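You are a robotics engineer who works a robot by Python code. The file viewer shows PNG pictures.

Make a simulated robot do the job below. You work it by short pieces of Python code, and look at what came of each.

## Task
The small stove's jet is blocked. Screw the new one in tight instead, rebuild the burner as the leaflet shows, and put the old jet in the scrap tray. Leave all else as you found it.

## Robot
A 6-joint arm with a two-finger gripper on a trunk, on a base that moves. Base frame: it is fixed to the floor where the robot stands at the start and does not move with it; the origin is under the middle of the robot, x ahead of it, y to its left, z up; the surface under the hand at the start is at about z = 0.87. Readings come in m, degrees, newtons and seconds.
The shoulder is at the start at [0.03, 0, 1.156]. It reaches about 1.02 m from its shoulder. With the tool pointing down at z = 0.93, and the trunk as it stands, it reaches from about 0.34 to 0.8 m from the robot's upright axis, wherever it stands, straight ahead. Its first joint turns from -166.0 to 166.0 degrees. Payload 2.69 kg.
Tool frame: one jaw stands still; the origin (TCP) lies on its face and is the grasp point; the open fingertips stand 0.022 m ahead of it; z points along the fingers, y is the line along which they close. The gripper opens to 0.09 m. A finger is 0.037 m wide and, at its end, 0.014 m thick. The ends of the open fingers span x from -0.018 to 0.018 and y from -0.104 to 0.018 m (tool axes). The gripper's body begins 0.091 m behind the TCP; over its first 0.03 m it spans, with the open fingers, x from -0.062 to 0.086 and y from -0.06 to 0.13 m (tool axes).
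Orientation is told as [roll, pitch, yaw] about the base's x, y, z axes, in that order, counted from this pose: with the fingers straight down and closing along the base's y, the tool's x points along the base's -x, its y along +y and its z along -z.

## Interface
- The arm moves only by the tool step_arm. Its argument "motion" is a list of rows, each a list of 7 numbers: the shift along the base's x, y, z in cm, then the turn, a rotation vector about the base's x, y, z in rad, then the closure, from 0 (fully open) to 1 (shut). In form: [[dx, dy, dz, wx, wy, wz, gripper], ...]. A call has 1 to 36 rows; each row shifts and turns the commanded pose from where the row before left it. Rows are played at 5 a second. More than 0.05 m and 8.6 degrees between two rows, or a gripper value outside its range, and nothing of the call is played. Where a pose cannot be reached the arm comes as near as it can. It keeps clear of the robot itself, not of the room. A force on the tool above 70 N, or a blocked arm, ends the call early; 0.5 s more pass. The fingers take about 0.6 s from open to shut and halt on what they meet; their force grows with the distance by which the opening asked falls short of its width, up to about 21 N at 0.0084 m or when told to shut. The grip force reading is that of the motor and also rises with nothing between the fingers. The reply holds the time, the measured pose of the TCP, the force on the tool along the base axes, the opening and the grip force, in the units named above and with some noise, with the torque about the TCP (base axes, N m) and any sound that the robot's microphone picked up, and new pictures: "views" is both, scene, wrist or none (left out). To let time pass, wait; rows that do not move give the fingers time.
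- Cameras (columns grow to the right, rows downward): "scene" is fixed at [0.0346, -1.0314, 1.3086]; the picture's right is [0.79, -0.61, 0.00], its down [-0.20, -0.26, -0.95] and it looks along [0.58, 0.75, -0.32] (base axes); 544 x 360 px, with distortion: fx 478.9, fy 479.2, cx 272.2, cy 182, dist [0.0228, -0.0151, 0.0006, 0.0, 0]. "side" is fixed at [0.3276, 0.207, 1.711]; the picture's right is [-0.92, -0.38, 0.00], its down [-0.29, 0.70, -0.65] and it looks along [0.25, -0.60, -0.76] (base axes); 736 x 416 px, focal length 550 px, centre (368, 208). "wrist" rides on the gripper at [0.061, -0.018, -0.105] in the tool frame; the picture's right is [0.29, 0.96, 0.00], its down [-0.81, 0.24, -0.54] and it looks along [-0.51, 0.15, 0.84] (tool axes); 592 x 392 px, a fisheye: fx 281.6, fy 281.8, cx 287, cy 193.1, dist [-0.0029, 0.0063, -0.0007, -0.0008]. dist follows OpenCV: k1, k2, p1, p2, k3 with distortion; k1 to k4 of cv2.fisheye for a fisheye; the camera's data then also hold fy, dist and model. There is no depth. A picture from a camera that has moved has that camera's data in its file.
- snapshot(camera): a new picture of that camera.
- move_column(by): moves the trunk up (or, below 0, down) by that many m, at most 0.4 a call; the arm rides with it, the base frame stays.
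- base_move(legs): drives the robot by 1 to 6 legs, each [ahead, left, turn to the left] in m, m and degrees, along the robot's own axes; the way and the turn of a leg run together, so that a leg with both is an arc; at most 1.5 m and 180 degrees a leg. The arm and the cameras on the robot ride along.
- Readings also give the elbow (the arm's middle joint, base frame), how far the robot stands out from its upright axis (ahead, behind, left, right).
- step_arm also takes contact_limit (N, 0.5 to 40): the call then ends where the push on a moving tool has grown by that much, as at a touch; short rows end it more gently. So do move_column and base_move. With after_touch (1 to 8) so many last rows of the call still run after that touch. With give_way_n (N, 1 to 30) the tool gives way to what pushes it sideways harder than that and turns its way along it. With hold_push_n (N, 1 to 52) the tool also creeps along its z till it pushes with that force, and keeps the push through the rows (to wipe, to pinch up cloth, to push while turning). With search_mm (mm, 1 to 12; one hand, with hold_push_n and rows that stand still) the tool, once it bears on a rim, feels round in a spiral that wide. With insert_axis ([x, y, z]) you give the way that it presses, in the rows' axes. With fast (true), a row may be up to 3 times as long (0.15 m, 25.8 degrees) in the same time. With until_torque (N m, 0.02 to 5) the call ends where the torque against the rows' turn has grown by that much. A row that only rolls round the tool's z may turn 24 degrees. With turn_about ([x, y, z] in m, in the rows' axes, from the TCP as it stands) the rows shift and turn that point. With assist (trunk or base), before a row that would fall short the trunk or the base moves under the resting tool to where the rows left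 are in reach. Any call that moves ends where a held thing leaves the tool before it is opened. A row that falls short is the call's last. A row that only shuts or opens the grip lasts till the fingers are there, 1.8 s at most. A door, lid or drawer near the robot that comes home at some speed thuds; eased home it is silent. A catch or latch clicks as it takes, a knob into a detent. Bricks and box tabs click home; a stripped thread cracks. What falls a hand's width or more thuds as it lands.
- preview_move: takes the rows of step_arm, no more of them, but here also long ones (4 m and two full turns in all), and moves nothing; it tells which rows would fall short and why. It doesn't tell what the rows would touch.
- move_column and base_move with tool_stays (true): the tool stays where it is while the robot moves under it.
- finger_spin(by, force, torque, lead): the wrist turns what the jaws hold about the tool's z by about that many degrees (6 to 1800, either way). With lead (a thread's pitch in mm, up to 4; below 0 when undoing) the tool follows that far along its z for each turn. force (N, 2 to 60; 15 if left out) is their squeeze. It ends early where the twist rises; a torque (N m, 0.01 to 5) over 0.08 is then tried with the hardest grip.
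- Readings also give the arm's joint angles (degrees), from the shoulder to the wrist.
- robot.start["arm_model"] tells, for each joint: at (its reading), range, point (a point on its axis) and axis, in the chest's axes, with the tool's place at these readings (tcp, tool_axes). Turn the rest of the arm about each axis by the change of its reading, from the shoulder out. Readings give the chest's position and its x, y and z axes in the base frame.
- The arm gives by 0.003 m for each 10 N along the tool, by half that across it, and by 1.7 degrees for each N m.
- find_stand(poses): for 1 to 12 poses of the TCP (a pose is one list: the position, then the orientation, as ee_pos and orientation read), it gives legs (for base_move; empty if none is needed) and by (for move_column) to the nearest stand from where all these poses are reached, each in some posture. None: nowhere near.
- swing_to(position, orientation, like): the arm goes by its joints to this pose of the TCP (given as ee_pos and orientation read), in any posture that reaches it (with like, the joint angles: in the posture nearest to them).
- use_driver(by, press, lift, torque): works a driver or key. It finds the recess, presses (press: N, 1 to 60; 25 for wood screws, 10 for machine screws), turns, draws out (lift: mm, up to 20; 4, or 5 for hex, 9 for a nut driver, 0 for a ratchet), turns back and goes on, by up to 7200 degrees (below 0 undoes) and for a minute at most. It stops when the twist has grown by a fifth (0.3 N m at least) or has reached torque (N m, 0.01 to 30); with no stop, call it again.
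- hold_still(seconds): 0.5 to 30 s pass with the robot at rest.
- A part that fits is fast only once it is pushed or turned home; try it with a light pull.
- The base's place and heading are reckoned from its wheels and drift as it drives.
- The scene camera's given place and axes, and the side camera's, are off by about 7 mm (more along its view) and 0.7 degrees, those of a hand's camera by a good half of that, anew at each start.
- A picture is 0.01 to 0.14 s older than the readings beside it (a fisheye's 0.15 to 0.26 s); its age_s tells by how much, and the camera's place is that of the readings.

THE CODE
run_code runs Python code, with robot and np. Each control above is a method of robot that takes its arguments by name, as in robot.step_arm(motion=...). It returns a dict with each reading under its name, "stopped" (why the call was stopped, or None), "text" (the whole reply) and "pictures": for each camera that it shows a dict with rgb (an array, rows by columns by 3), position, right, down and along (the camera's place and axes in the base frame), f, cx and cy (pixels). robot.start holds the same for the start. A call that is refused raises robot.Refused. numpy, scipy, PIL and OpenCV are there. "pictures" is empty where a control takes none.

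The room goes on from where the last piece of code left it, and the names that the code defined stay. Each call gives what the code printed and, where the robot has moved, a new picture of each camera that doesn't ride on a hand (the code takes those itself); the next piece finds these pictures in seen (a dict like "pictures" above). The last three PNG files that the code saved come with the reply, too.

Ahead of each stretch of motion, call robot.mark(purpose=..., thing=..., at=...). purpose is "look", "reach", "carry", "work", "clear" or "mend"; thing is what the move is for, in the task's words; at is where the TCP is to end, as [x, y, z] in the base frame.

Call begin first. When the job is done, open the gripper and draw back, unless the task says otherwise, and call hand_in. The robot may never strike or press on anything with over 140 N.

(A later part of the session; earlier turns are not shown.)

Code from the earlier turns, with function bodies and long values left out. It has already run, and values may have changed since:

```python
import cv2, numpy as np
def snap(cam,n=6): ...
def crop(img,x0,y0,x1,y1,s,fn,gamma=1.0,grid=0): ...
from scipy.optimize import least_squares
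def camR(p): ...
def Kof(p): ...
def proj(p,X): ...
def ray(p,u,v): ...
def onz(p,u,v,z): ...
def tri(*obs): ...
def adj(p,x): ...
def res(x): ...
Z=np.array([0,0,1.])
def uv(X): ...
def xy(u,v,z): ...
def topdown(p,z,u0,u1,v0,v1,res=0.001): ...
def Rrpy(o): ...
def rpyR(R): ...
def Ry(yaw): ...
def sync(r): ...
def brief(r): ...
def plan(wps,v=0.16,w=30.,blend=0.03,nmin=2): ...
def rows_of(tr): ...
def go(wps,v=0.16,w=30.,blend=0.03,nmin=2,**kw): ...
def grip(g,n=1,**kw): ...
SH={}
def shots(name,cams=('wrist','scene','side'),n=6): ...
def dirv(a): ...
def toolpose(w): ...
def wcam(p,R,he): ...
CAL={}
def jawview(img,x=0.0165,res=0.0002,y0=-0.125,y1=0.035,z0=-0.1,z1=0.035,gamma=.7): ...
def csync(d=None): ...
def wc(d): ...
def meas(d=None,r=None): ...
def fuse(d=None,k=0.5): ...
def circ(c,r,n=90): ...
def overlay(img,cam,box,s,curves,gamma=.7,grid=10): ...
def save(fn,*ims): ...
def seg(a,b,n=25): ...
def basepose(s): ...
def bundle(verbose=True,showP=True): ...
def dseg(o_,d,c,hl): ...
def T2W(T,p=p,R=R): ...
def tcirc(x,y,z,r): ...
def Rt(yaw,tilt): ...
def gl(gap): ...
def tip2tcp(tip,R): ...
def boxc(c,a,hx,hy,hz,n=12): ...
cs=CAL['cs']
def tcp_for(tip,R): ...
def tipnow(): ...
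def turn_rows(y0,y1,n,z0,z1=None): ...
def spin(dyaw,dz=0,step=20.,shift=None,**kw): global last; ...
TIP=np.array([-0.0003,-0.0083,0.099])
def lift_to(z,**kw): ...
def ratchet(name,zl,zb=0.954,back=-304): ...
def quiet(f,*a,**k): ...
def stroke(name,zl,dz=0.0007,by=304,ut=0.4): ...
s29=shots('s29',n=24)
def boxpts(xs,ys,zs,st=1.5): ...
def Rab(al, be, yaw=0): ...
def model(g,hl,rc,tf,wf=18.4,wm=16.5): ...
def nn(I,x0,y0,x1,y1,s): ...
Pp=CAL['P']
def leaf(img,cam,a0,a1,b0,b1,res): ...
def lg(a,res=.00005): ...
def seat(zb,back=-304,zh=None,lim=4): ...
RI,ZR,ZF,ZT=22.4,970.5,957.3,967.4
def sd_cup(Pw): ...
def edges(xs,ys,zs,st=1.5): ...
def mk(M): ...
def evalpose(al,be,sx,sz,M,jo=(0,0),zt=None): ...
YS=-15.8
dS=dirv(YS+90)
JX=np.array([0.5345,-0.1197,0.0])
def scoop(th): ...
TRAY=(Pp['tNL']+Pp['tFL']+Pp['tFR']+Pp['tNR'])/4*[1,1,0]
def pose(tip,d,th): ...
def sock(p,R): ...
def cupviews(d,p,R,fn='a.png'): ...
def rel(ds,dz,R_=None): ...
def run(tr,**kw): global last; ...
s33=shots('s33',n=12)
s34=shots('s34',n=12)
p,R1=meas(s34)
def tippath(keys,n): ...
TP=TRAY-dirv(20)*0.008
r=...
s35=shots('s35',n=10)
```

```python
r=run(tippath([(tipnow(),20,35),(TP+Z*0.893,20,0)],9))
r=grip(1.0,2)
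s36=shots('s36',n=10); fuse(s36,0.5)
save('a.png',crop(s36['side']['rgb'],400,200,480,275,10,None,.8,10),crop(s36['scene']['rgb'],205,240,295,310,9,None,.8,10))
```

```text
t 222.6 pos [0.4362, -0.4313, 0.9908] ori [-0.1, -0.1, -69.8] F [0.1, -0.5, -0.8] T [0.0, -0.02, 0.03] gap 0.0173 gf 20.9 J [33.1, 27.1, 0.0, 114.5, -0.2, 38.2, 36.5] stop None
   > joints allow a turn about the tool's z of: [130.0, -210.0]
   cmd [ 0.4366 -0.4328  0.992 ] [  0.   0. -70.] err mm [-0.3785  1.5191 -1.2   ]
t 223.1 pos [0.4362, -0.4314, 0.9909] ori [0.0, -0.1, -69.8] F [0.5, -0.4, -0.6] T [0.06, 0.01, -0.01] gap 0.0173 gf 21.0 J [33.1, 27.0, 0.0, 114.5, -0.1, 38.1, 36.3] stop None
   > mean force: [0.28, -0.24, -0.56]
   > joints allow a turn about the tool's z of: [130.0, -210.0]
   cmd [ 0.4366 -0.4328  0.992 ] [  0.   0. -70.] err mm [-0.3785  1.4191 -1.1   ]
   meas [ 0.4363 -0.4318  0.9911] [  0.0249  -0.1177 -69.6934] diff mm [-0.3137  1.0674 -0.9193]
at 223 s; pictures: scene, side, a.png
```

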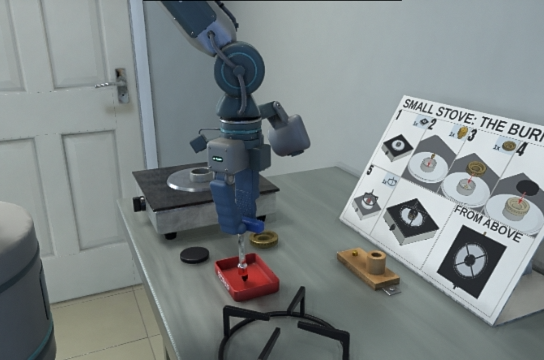

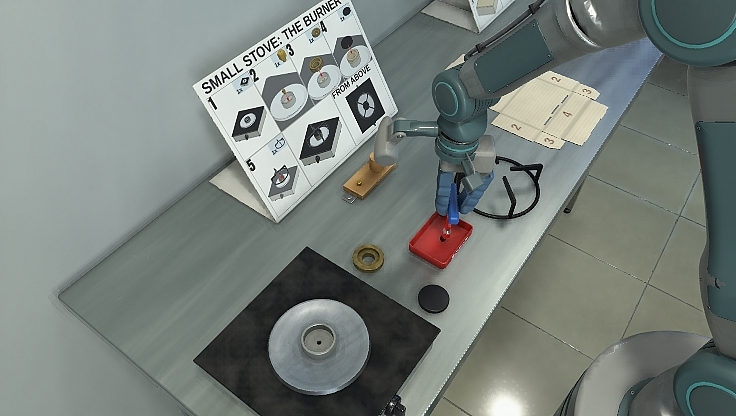

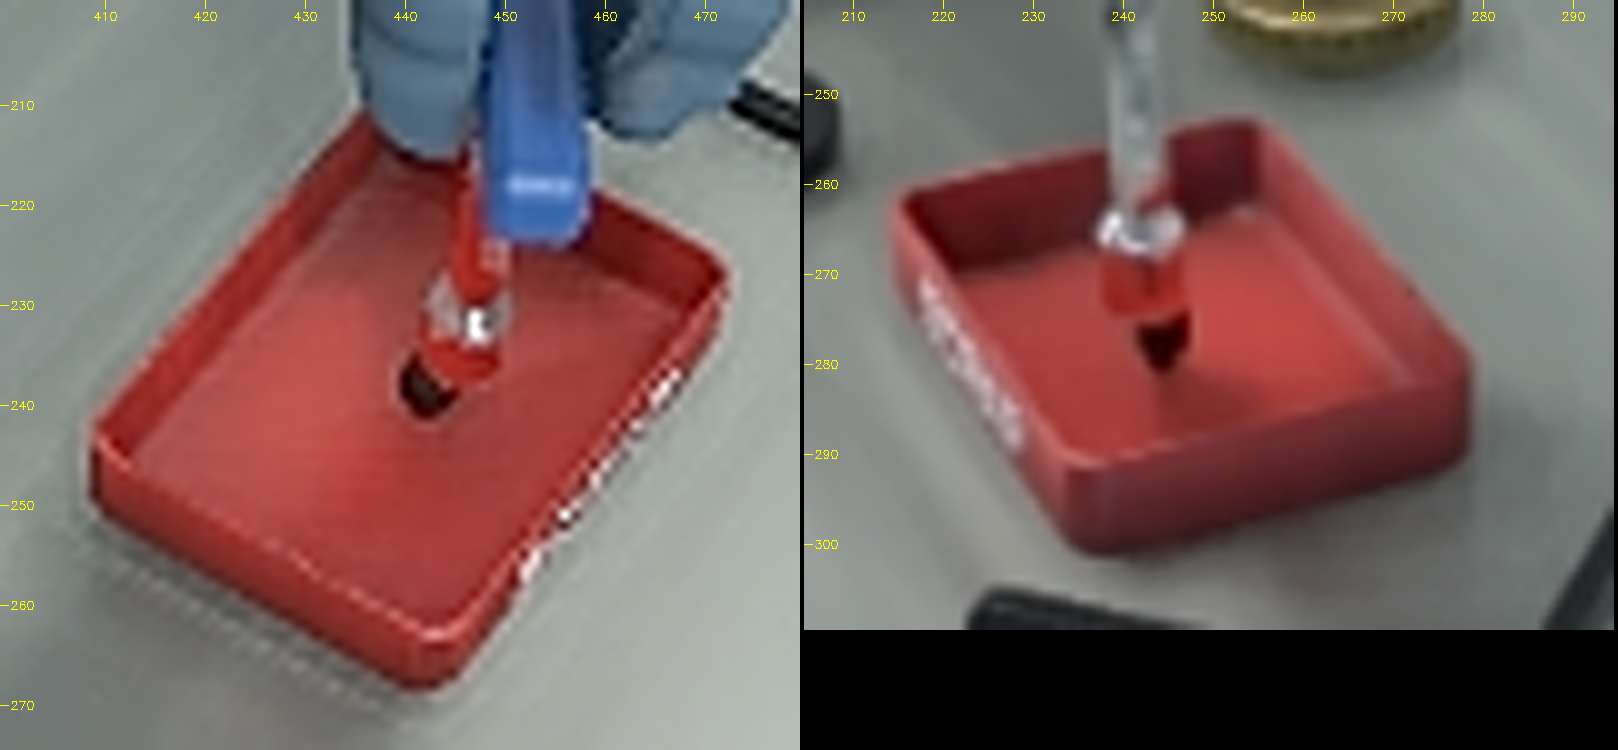

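```python
print('old jet',tri((cs['side'],442.3,238),(cs['scene'],244.5,277.7)))
tc=wcam(np.zeros(3),np.eye(3),CAL['he'])
def onx(u,v,x): d=ray(tc,u,v); return tc['position']+d*(x-tc['position'][0])/d[0]
# pad top near corner at the four openings -> jaw angle and pivot
feat={.0901:(79,146),.0546:(146.5,151.5),.0252:(198,168),.0057:(234.5,186)}
for x in(.013,.0155,.018):
    Pts=np.array([onx(*q,x)[1:] for q in feat.values()])*1000
    o3=least_squares(lambda c:np.linalg.norm(Pts-c[:2],axis=1)-c[2],[-46,-86,55]); c=o3.x
    print(x,np.round(Pts,1).tolist(),np.round(c,1),np.round(np.degrees(np.arctan2(Pts[:,0]-c[0],Pts[:,1]-c[1])),1),onx(44.5,317,x)[1:]*1000)
ims=[]
for n in('s8','s10','s14'):
    ims.append(crop(SH[n]['scene']['rgb'],205,125,235,172,16,None,.6,5))
save('a.png',*ims)
save('b.png',crop(s35['scene']['rgb'],165,215,250,275,9,None,.6,10),crop(s36['scene']['rgb'],225,185,275,245,9,None,.6,10))
save('c.png',crop(s36['wrist']['rgb'],150,50,350,230,6,None,.7,10))
```

```text
old jet (array([ 0.4324, -0.4361,  0.8806]), [array([0.2, 0.2]), array([ 0.3, -0.1])])
0.013 [[-75.3, -31.9], [-53.1, -25.1], [-35.0, -27.2], [-22.9, -31.8]] [-49.1 -79.1  54. ] [-29.   -4.2  15.2  29.1] [-48.3852 -84.3964]
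0.0155 [[-72.1, -35.8], [-51.2, -29.4], [-34.2, -31.4], [-22.7, -35.7]] [-47.5 -80.3  50.9] [-29.   -4.2  15.2  29.1] [-46.7691 -85.265 ]
0.018 [[-68.9, -39.7], [-49.3, -33.7], [-33.3, -35.5], [-22.6, -39.7]] [-45.8 -81.5  47.8] [-29.   -4.2  15.2  29.1] [-45.153  -86.1336]
at 223 s; pictures: a.png, b.png, c.png
```

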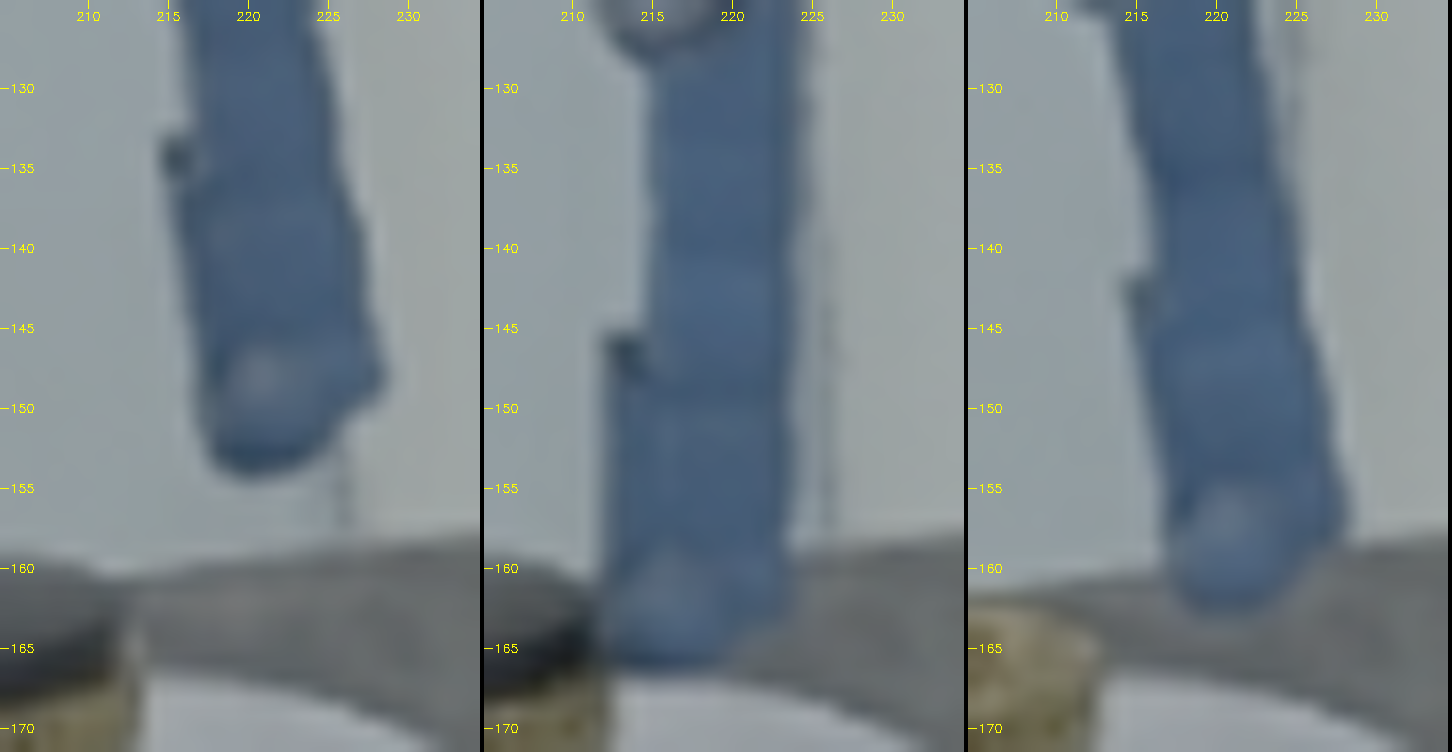

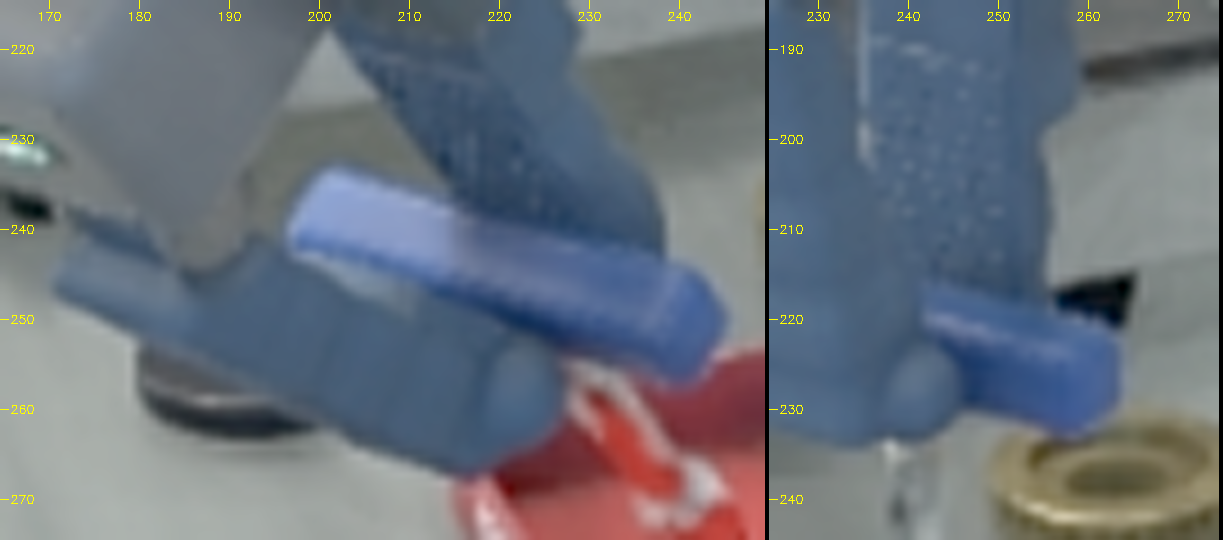

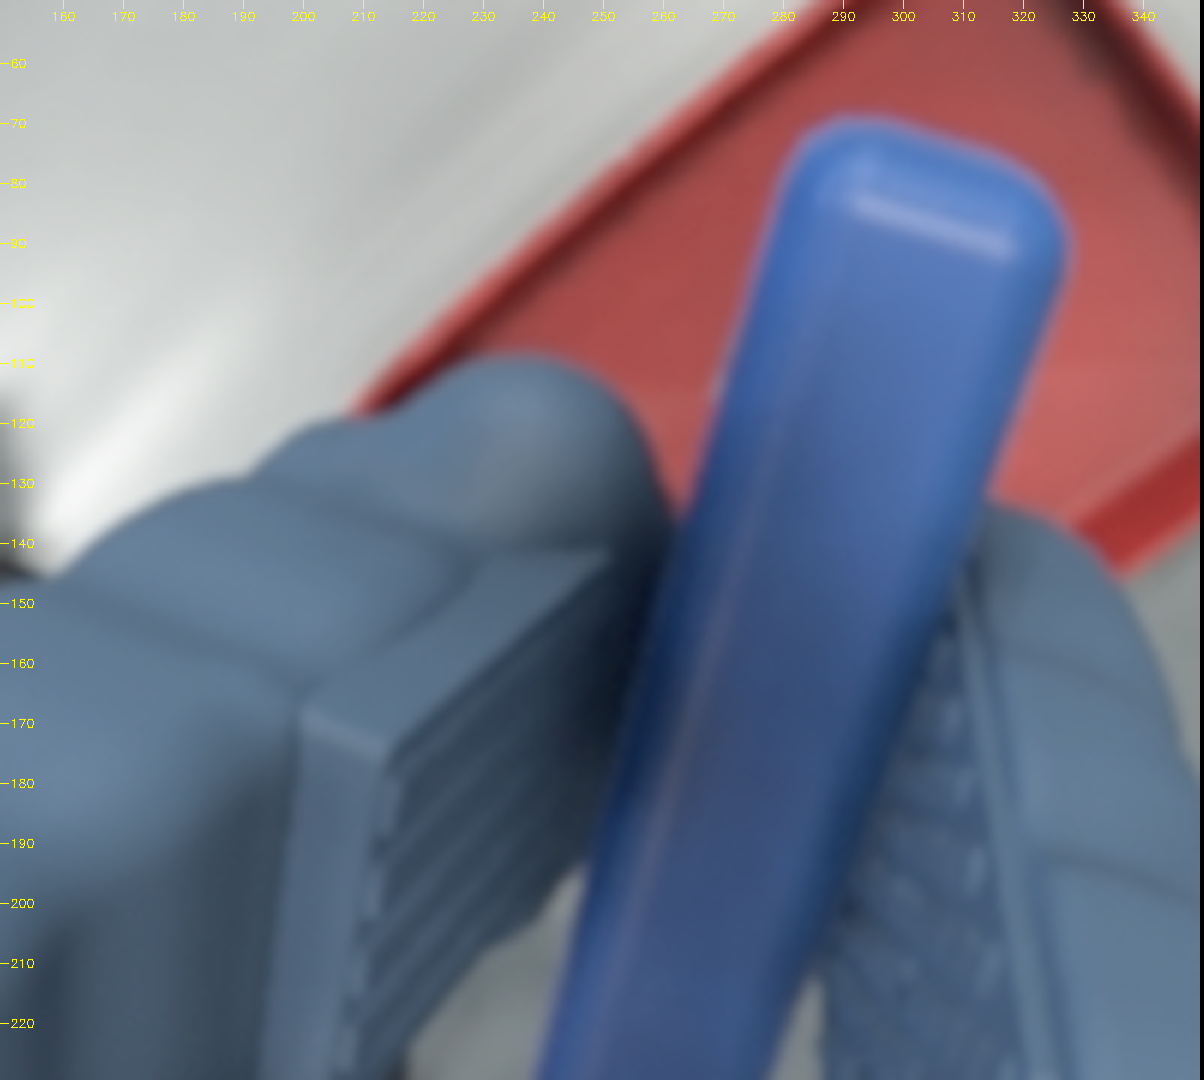

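```python
PIV=np.array([-46.5,-85.0])
def mk2(M):
    rf,rm=M['rf'],M['rm']
    M['F']=edges((-M['wf']+rf,M['wf']-rf),(rf,M['tf']-rf),(-30,22-rf)); M['Pd']=edges((-15.5,15.5),(0,3),(-30,22))
    M['B']=edges((-M['wm']+rm,M['wm']-rm),(-M['out']+rm,3-rm),(M['s0']+rm,55)); return M
def parts(g,M):
    rc=M['rc']; yc=-(g+rc); zc=PIV[1]+np.sqrt(M['L']**2-(PIV[0]-yc)**2); c=np.array([0,yc,zc])
    a=np.arctan2(yc-PIV[0],zc-PIV[1])+np.radians(M['da']); d=np.array([0,-np.sin(a),-np.cos(a)]); n=np.array([0,np.cos(a),-np.sin(a)]); b=M['B']
    return c,c+b[:,:1]*[1,0,0]+b[:,1:2]*n+b[:,2:]*d,c+np.outer(np.linspace(-M['hl'],M['hl'],24),[1,0,0])
def grasp(al,be,sx,dz,M):
    """tool position relative to the jet's top centre (mm); sphere centre dz above the top"""
    rc=M['rc']; R=Rab(al,be); Sx=np.array([sx,-(4.5+np.sqrt(rc**2-max(0,dz)**2)),dz]); Q=np.array([0,4.5,0 if al>=0 else -6])
    g=(Q-Sx)@R[:,1]-rc; c,mov,cap=parts(g,M); p=Sx-R@cap[0]
    return R,p,g,R.T@(Q-p),mov,cap
def lowest(al,be,sx,dz,M,floor_only=False):
    R,p,g,q,mov,cap=grasp(al,be,sx,dz,M); out=[]
    for Pts,rad in((M['F'],M['rf']),(M['Pd'],0),(mov,M['rm']),(cap,M['rc'])):
        W=Pts@R.T+p; r=np.hypot(W[:,0],W[:,1]); dx=np.maximum(np.maximum(RI-r,r-25.7),0)
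        need=np.where(dx<=rad,ZR+np.sqrt(np.maximum(rad**2-dx**2,0)),ZF+rad)-W[:,2]
        out.append(need.max() if not floor_only else (rad-W[:,2]).max())
    return np.array(out),q,g
M2={'sharp':mk2(dict(hl=15.5,rc=7.5,tf=18,wf=18.4,wm=18.4,rf=0,rm=0,s0=-2,out=15,L=93.5,da=4)),
    'round':mk2(dict(hl=14.5,rc=8,tf=17,wf=18.4,wm=17,rf=5,rm=4,s0=-2.5,out=15,L=93.5,da=4))}
for nm_,M in M2.items():
    for dz in(-1,1,2.5):
        out=[]
        for al in range(-10,36,5):
            for be in range(20,76,5):
                for sx in(-2,0,2):
                    h,q,g=lowest(al,be,sx,dz,M)
                    if q[0]<-17.8 or q[2]>21: continue
                    out.append((h.max()-ZT,al,be,sx,*(h-ZT),q[0],q[2],g,lowest(al,be,sx,dz,M,True)[0].max()))
        out.sort()
        for o_ in out[:3]: print(nm_,dz,np.round(o_,1))
```

```text
sharp -1 [  9.7   5.   75.   -2.    9.5   1.2   9.7  -1.6 -16.4   1.7   9.    8.5]
sharp -1 [ 10.    5.   75.    0.    9.3  -3.2  10.   -1.6 -15.9   3.7   9.    8.5]
sharp -1 [ 10.    5.   75.    2.    9.2  -2.8  10.   -1.6 -15.4   5.6   9.    8.5]
sharp 1 [  8.    5.   75.    2.    7.2  -4.8   8.   -3.6 -17.3   6.    8.8   6.5]
sharp 1 [  8.6   5.   70.    2.    8.5  -6.2   8.6  -3.6 -17.1   6.2   8.8   6.6]
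sharp 1 [  8.8   5.   70.    0.    8.8  -4.9   8.6  -3.6 -17.8   4.3   8.8   6.6]
sharp 2.5 [  8.2   0.   75.    2.    8.2  -4.9   5.4  -5.1 -17.4   6.    8.6   5.1]
sharp 2.5 [  9.7   0.   70.    2.    9.7  -6.2   6.   -5.1 -17.2   6.1   8.6   6.6]
sharp 2.5 [ 10.9  15.   35.    2.    9.5   2.4  10.9  -2.3 -17.6   9.5   7.4  10.3]
round -1 [  8.3   5.   75.    2.    8.3  -1.8   8.3  -1.1 -14.5   5.8   9.    9. ]
round -1 [  8.8   5.   75.    0.    8.8  -2.4   8.3  -1.1 -15.    3.9   9.    9. ]
round -1 [  8.9   5.   75.   -2.    8.9   0.6   8.3  -1.1 -15.5   1.9   9.    9. ]
round 1 [  6.3   5.   75.    2.    6.3  -3.8   6.3  -3.1 -16.4   6.2   8.8   7. ]
round 1 [  6.8   5.   75.    0.    6.8  -4.3   6.3  -3.1 -16.9   4.3   8.8   7. ]
round 1 [  7.    5.   75.   -2.    7.   -1.4   6.3  -3.1 -17.4   2.4   8.8   7. ]
round 2.5 [  4.9   5.   75.    2.    4.9  -5.3   4.8  -4.6 -17.8   6.4   8.3   5.5]
round 2.5 [  6.    5.   70.    2.    6.   -6.8   5.1  -4.6 -17.5   6.7   8.3   5.5]
round 2.5 [  6.9  10.   55.    2.    6.5  -3.8   6.9  -4.6 -17.7   8.1   7.9   6.1]
at 223 s; pictures: none, as the robot has not moved
```

```python
NJ=CAL['P']['jet']*[1,1,0]; TB=CAL['P']['tube']*[1,1,0]; print(uv(NJ),uv(TB),[uv(Pp[k]) for k in('bNL','bFL','bNR','bFR')])
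DN=-48.7; dN=dirv(DN); YN=DN-90
hv=NJ+dN*0.013+Z*0.912
robot.mark(purpose='reach',thing='new jet, with the socket',at=list(tcp_for(NJ+Z*0.885,Ry(YN))))
r=go([(tcp_for(TP+Z*0.93+dirv(0)*0.01,Ry(-74)),Ry(-74),None),(tcp_for(hv+Z*0.025,Ry(YN)),Ry(YN),None),(tcp_for(hv,Ry(YN)),Ry(YN),None)],v=0.13,w=35,blend=0.025)
s37=shots('s37',n=16); fuse(s37,0.5); p,R1=s37['pose']
cur=[circ(NJ+Z*.891,.0052,18)]
save('a.png',overlay(s37['wrist']['rgb'],wcam(p,R1,CAL['he']),(235,70,295,130),14,[],gamma=1),overlay(s37['wrist']['rgb'],wcam(p,R1,CAL['he']),(235,70,295,130),10,cur))
save('b.png',overlay(s37['scene']['rgb'],cs['scene'],(325,205,405,285),9,sock(p,R1)+cur),overlay(s37['side']['rgb'],cs['side'],(335,145,395,205),12,sock(p,R1)+cur))
save('c.png',crop(s37['side']['rgb'],425,222,460,255,18,None,.8,10),crop(s37['scene']['rgb'],230,262,262,292,20,None,.8,10))
```

```text
[ 0.7332 -0.3361  0.    ] [ 0.7336 -0.3991  0.    ] [array([ 0.7083, -0.3145,  0.8855]), array([ 0.7579, -0.3131,  0.8847]), array([ 0.7086, -0.4344,  0.8843]), array([ 0.7583, -0.4344,  0.8847])]
t 226.7 pos [0.6468, -0.5153, 1.0099] ori [0.0, 0.0, -138.9] F [0.1, -0.4, -0.6] T [0.03, -0.02, 0.0] gap 0.0173 gf 20.7 J [29.4, 52.8, 0.0, 61.4, 0.1, 65.5, 109.1] stop None
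   > joints allow a turn about the tool's z of: [60.0, -280.0]
   cmd [ 0.647 -0.516  1.011] [   0.     0.  -138.7] err mm [-0.1741  0.7284 -1.1   ]
   meas [ 0.6473 -0.5159  1.0104] [  -0.0089    0.0467 -138.8409] diff mm [ 0.279   0.1032 -0.5526]
at 227 s; pictures: scene, side, a.png, b.png, c.png
```

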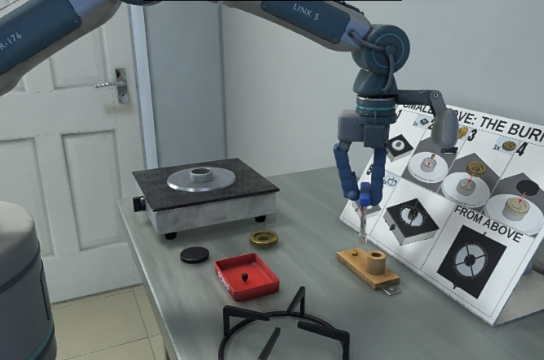

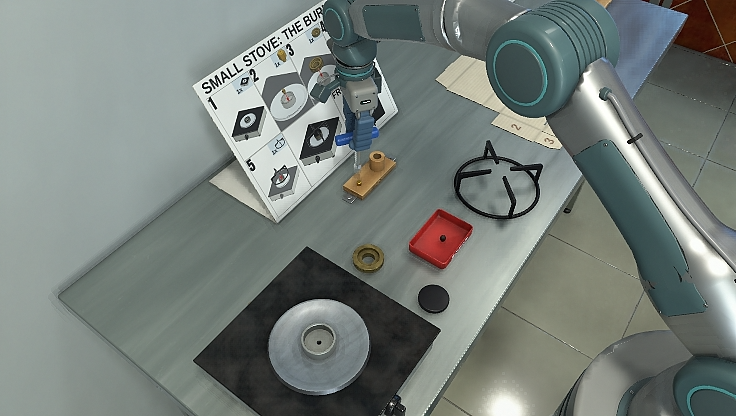

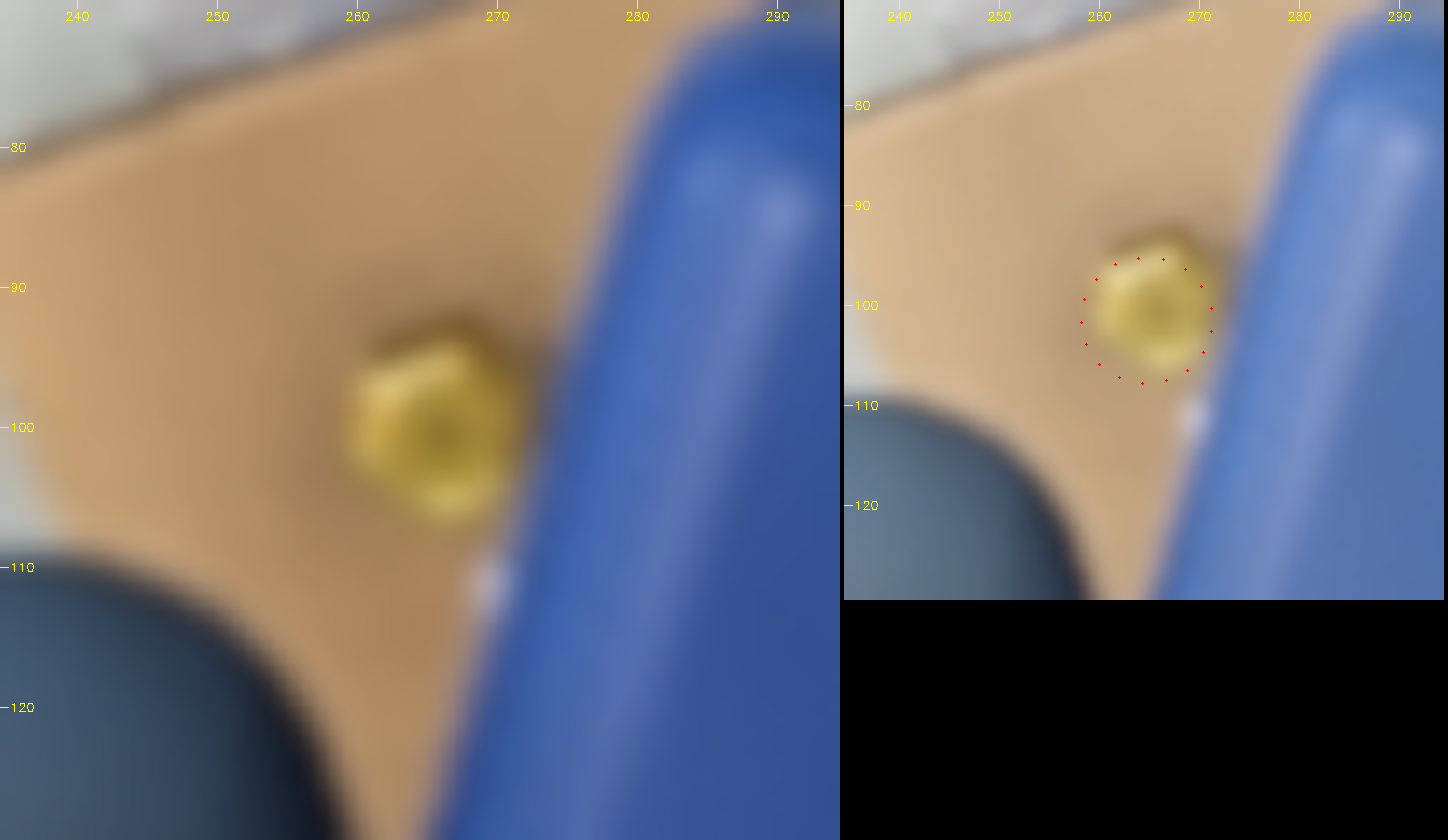

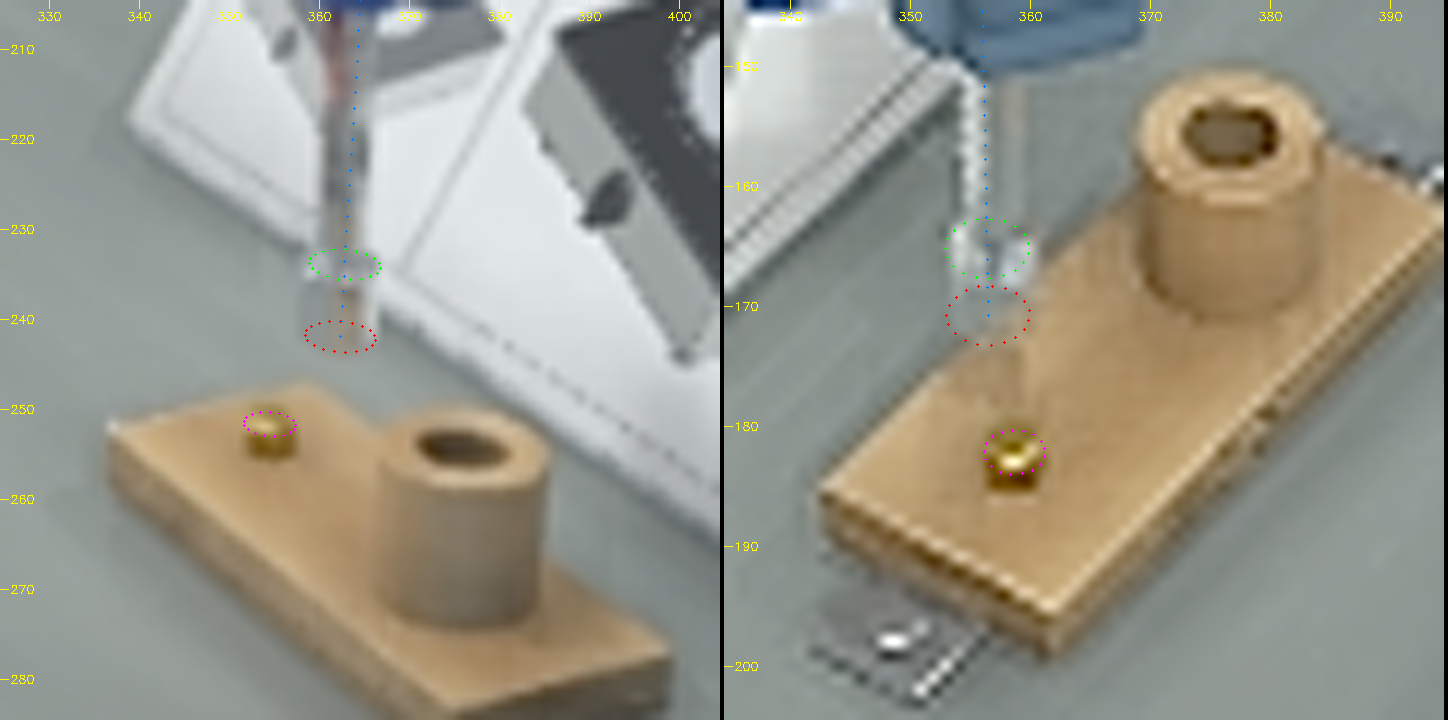

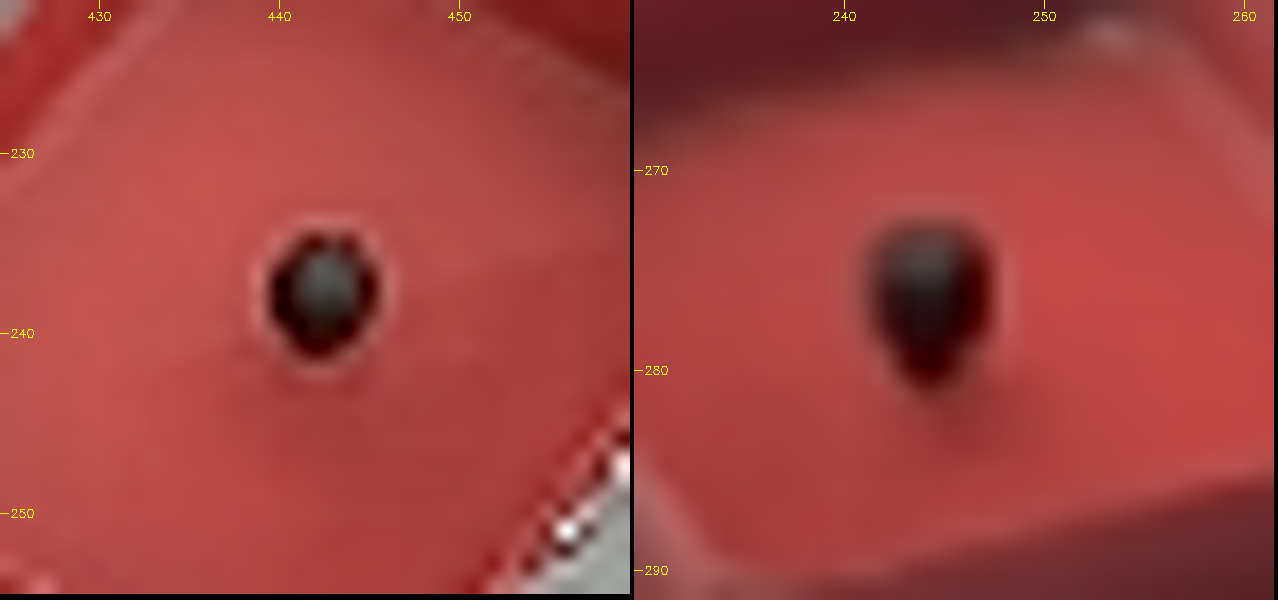

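```python
def topview(img,cam,c,half=0.012,res=0.00004,yaw=0,gamma=1):
    a=np.arange(-half,half,res); A_,B_=np.meshgrid(a,-a)
    X=c+A_.reshape(-1,1)*dirv(yaw)+B_.reshape(-1,1)*dirv(yaw+90)
    m=proj(cam,X).reshape(*A_.shape,2).astype(np.float32); o=cv2.remap(img,m[...,0],m[...,1],cv2.INTER_CUBIC)
    return np.ascontiguousarray((255*(o/255.)**gamma).astype(np.uint8))
def drawhex(a,c_px,rad_px,ang,col=(255,0,0)):
    for k in range(6):
        t=np.radians(ang+60*k); cv2.circle(a,(int(c_px[0]+rad_px*np.cos(t)),int(c_px[1]-rad_px*np.sin(t))),3,col,-1)
    return a
c37=wcam(*s37['pose'],CAL['he']); c29=wcam(*s29['pose'],CAL['he'])
n0=onz(c37,266,100.6,0.891); o0=onz(c29,260.8,100.6,0.9665); print(n0,(n0-NJ)*1000,o0,(o0-JX)*1000)
y37=rpyR(s37['pose'][1])[2]+90; y29=rpyR(s29['pose'][1])[2]+90
a=topview(s37['wrist']['rgb'],c37,n0,yaw=y37); b=topview(s29['wrist']['rgb'],c29,o0,yaw=y29,gamma=1.5)
save('a.png',drawhex(a,(300,300),130,0),drawhex(b,(300,300),130,0))
print(tri((cs['scene'],244.2,274.2),(cs['side'],442.6,236.8)))
```

```text
[ 0.6339 -0.5001  0.891 ] [  1.2556   0.1521 891.    ] [ 0.5346 -0.119   0.9665] [  0.0911   0.6962 966.5   ]
(array([ 0.4324, -0.4347,  0.8864]), [array([ 0., -0.]), array([0.1, 0. ])])
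at 227 s; pictures: a.png
```

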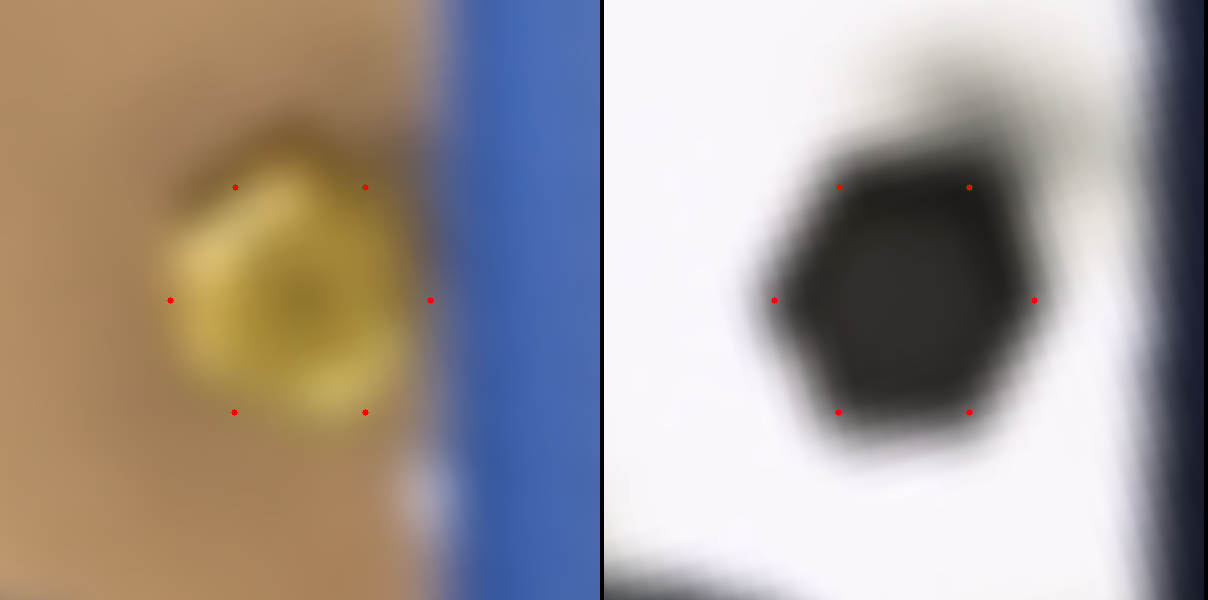

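```python
NJ=np.array([0.6336,-0.5003,0]); Y1=-164.0
r=go([(tcp_for(NJ+Z*0.897,Ry(Y1)),Ry(Y1),None)],v=0.04,w=30)
fuse(None,0.35)
r=go([(tcp_for(NJ+Z*0.881,Ry(Y1)),Ry(Y1),None)],v=0.02,contact_limit=4)
s38=shots('s38',n=10); p,R1=meas(s38); print('tip',p+R1@TIP)
save('b.png',overlay(s38['scene']['rgb'],cs['scene'],(325,205,405,285),9,sock(p,R1)),overlay(s38['side']['rgb'],cs['side'],(335,145,395,205),12,sock(p,R1)))
```

```text
t 228.5 pos [0.6364, -0.5078, 0.9968] ori [-0.4, -0.1, -163.8] F [0.4, -0.1, -0.6] T [-0.01, -0.02, 0.02] gap 0.0173 gf 21.1 J [29.4, 51.9, 0.0, 65.8, 0.3, 62.4, 133.9] stop None
   > joints allow a turn about the tool's z of: [30.0, -300.0]
   cmd [ 0.6362 -0.5082  0.996 ] [   0.    0. -164.] err mm [0.2238 0.3958 0.8   ]
   meas [ 0.6363 -0.5089  0.9965] [  -0.3769   -0.0703 -163.6962] diff mm [ 0.0784 -0.6738  0.5127]
t 230.3 pos [0.6353, -0.5088, 0.9844] ori [-0.1, 0.0, -164.2] F [-0.2, 0.7, -0.3] T [0.05, -0.06, -0.05] gap 0.0173 gf 21.2 J [29.4, 52.5, 0.0, 66.5, 0.0, 60.9, 134.5] stop stopped in row 7: the force on the tool changed by as much as was asked; the commanded pose now lies on the row's line, as far along as the tool got
   > joints allow a turn about the tool's z of: [30.0, -300.0]
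   > stopped in row 7: the force on the tool changed by as much as was asked; the commanded pose now lies on the row's line, as far along as the tool got
   cmd [ 0.6362 -0.5082  0.98  ] [   0.    0. -164.] err mm [-0.8762 -0.6042  4.4   ]
   stopped at [ 0.6362 -0.5083  0.9849]
tip [ 0.6322 -0.5015  0.8859]
at 231 s; pictures: scene, side, b.png
```

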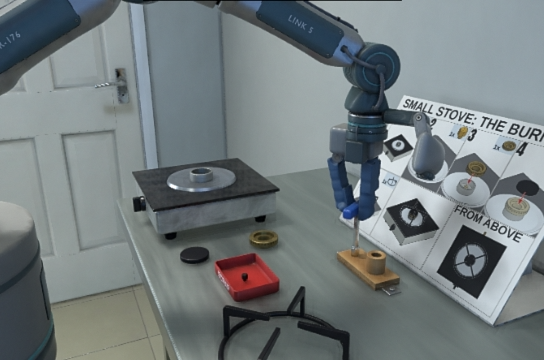

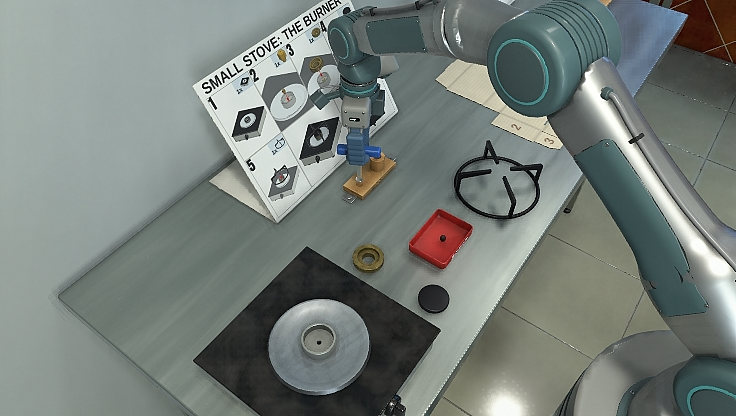

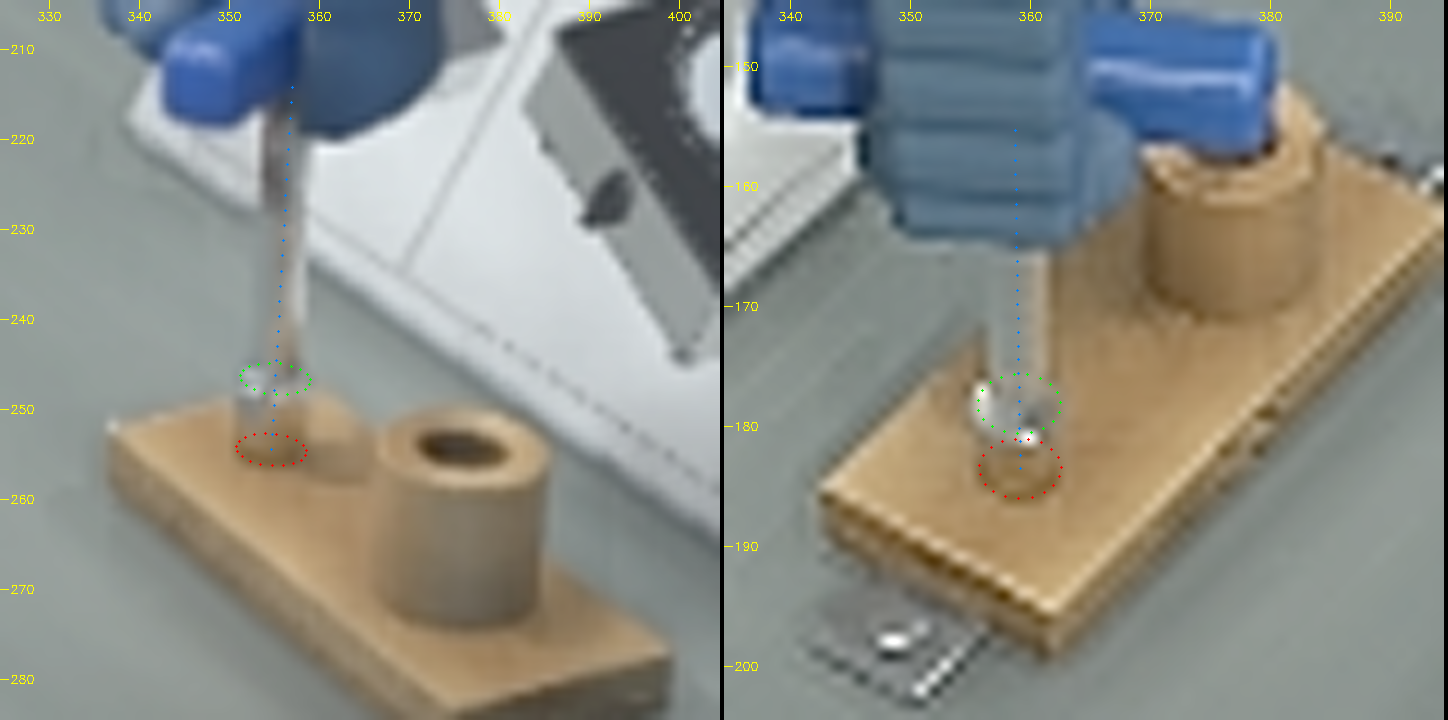

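```python
t=tipnow(); NJ=np.array([0.6332,-0.5005,0]); BZ=0.8852
def nb(th,s,z,yaw=YN): R=Rt(yaw,th); return tcp_for(NJ+dN*s/1000+Z*(BZ+z/1000),R),R,1.0
def frep(r):
    T=np.array(r['wrist_torque']); F=np.array(r.get('mean force',r['wrist_force'])); print('== along',round(F@dN,2),'across',round(F@dirv(YN),2),'up',round(F[2]+0.85,2))
robot.mark(purpose='work',thing='new jet, scoop it out of its hole with the socket',at=list(nb(16,8,8)[0]))
tr=[nb(0,0,0.6,-161),nb(0.5,0,0.8,-155),nb(2,0.1,1.0,-148),nb(4,0.3,1.2,-142),nb(7,0.6,1.5),nb(10,1.0,1.8),nb(13,1.6,2.2),nb(15,2.3,2.4),nb(15.5,2.9,2.5),nb(15.5,2.9,2.5),nb(15.5,2.9,2.5)]
r=run(tr); frep(r); p,R1=meas(); print('tip s,z',(p+R1@TIP-NJ)@dN*1000,((p+R1@TIP)[2]-BZ)*1000)
```

```text
t 232.8 pos [0.6218, -0.4868, 0.9848] ori [15.2, 0.0, -138.8] F [-1.4, 0.2, 1.8] T [0.05, 0.07, -0.02] gap 0.0173 gf 20.7 J [26.3, 42.3, 0.0, 88.1, -9.8, 35.8, 119.6] stop None
   > mean force: [-1.07, 0.68, 1.67]
   > joints allow a turn about the tool's z of: [50.0, -290.0]
   cmd [ 0.6232 -0.4886  0.9853] [  15.5    0.  -138.7] err mm [-1.3568  1.8135 -0.5175]
== along -1.22 across 0.36 up 2.52
tip s,z 0.5541655041458343 2.478392981443811
at 233 s; pictures: scene, side
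```

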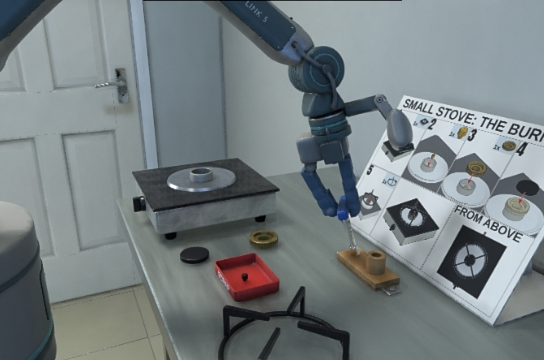

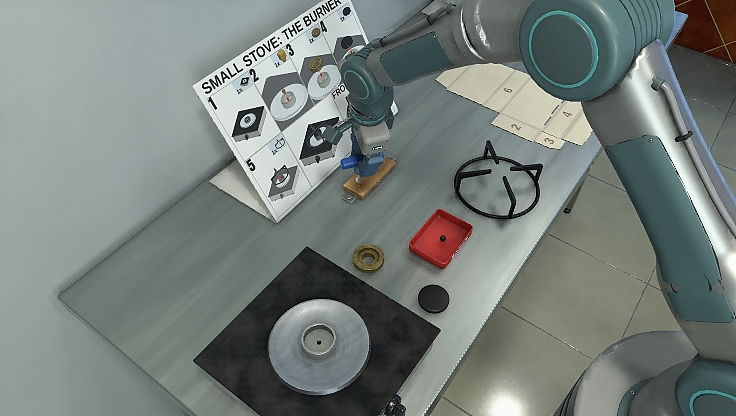

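```python
def st(r):
    frep(r); p,R1=meas(); T=np.array(r['wrist_torque']); print('== tip s,z',round((p+R1@TIP-NJ)@dN*1000,1),round(((p+R1@TIP)[2]-BZ)*1000,1),'transverse from torque',round(-(T@R1[:,0])/0.099,2))
r=quiet(run,[nb(15.5,3.8,3.0),nb(15.5,4.7,3.5),nb(15.5,5.3,4.0),nb(15.5,5.3,4.0),nb(15.5,5.3,4.0)]); st(r)
s39=shots('s39',n=12); p,R1=meas(s39)
save('b.png',overlay(s39['scene']['rgb'],cs['scene'],(338,230,378,268),18,[]),overlay(s39['wrist']['rgb'],tc,(245,85,295,135),14,[]))
```

```text
t 234.0 pos [0.6231, -0.4884, 0.9846] ori [14.6, 0.3, -138.9] F [-0.7, 3.3, 1.7] T [0.3, 0.12, 0.0] gap 0.0173 gf 20.8 
   > mean force: [-1.04, 3.49, 0.77]
== along -3.31 across -1.52 up 1.62
== tip s,z 2.0 2.5 transverse from torque -3.08
at 234 s; pictures: scene, side, b.png
```

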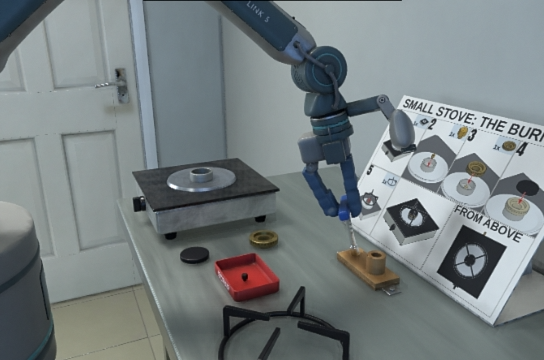

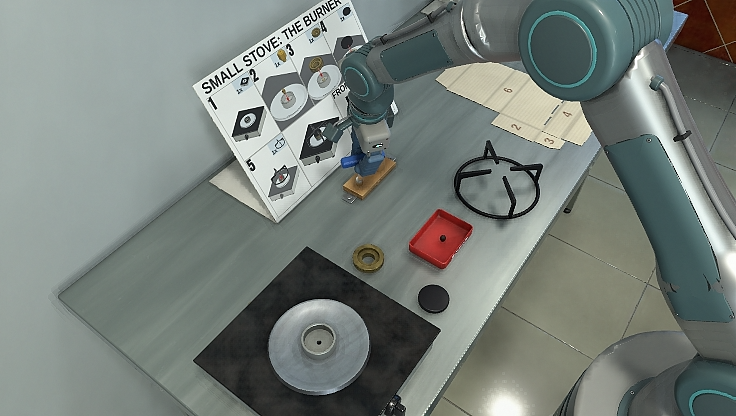

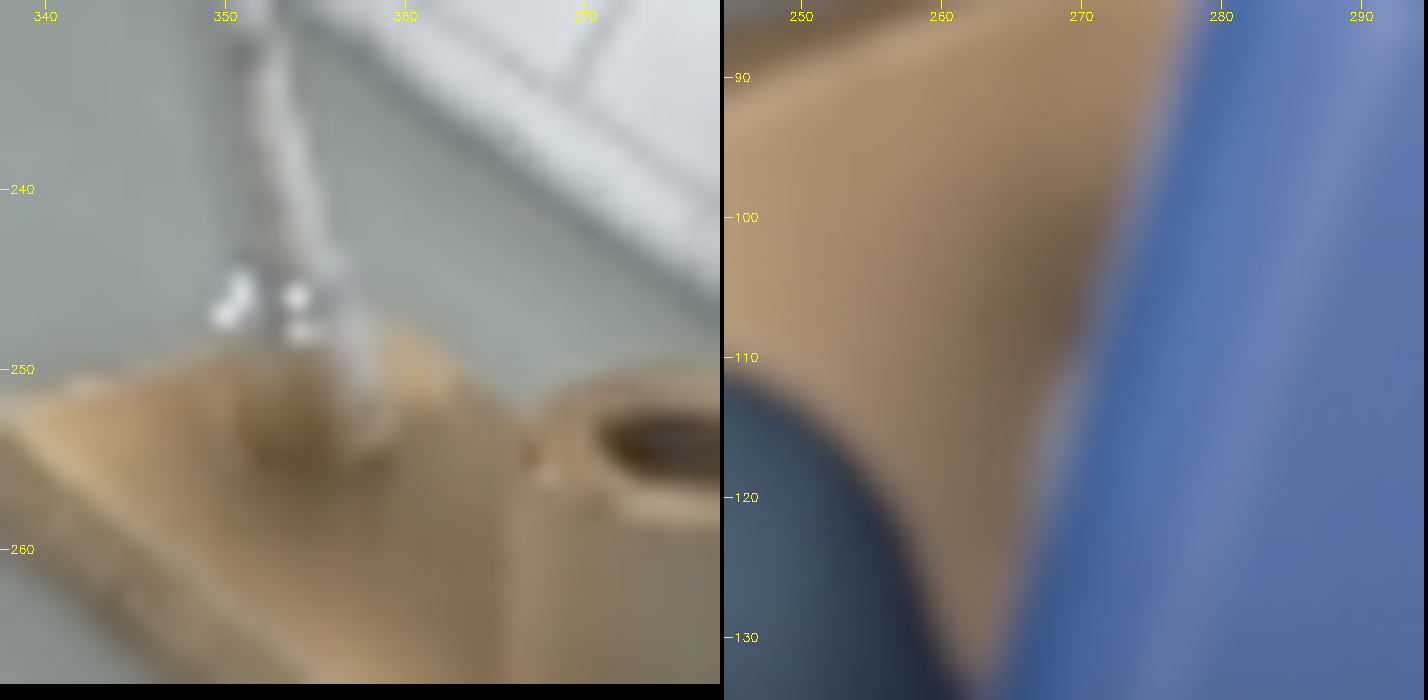

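```python
NJ=NJ-dirv(YN)*0.0007
r=quiet(run,[nb(15.5,5.3,4.7),nb(15.5,5.3,5.5),nb(15.5,5.3,6.3),nb(15.5,5.3,7.0),nb(15.5,5.3,7.5),nb(15.5,5.3,7.5),nb(15.5,5.3,7.5)]); st(r)
s40=shots('s40',n=20); p,R1=meas(s40)
save('b.png',overlay(s40['scene']['rgb'],cs['scene'],(338,230,378,268),18,[]),overlay(s40['wrist']['rgb'],tc,(245,85,295,135),14,[]))
```

```text
t 235.7 pos [0.6241, -0.49, 0.9905] ori [15.3, 0.0, -138.9] F [-0.3, -0.3, -0.2] T [0.02, -0.03, -0.02] gap 0.0173 gf 21.1 
   > mean force: [-1.49, 1.25, -1.75]
== along -1.92 across 0.29 up -0.9
== tip s,z 4.9 7.8 transverse from torque 0.05
at 236 s; pictures: scene, side, b.png
```

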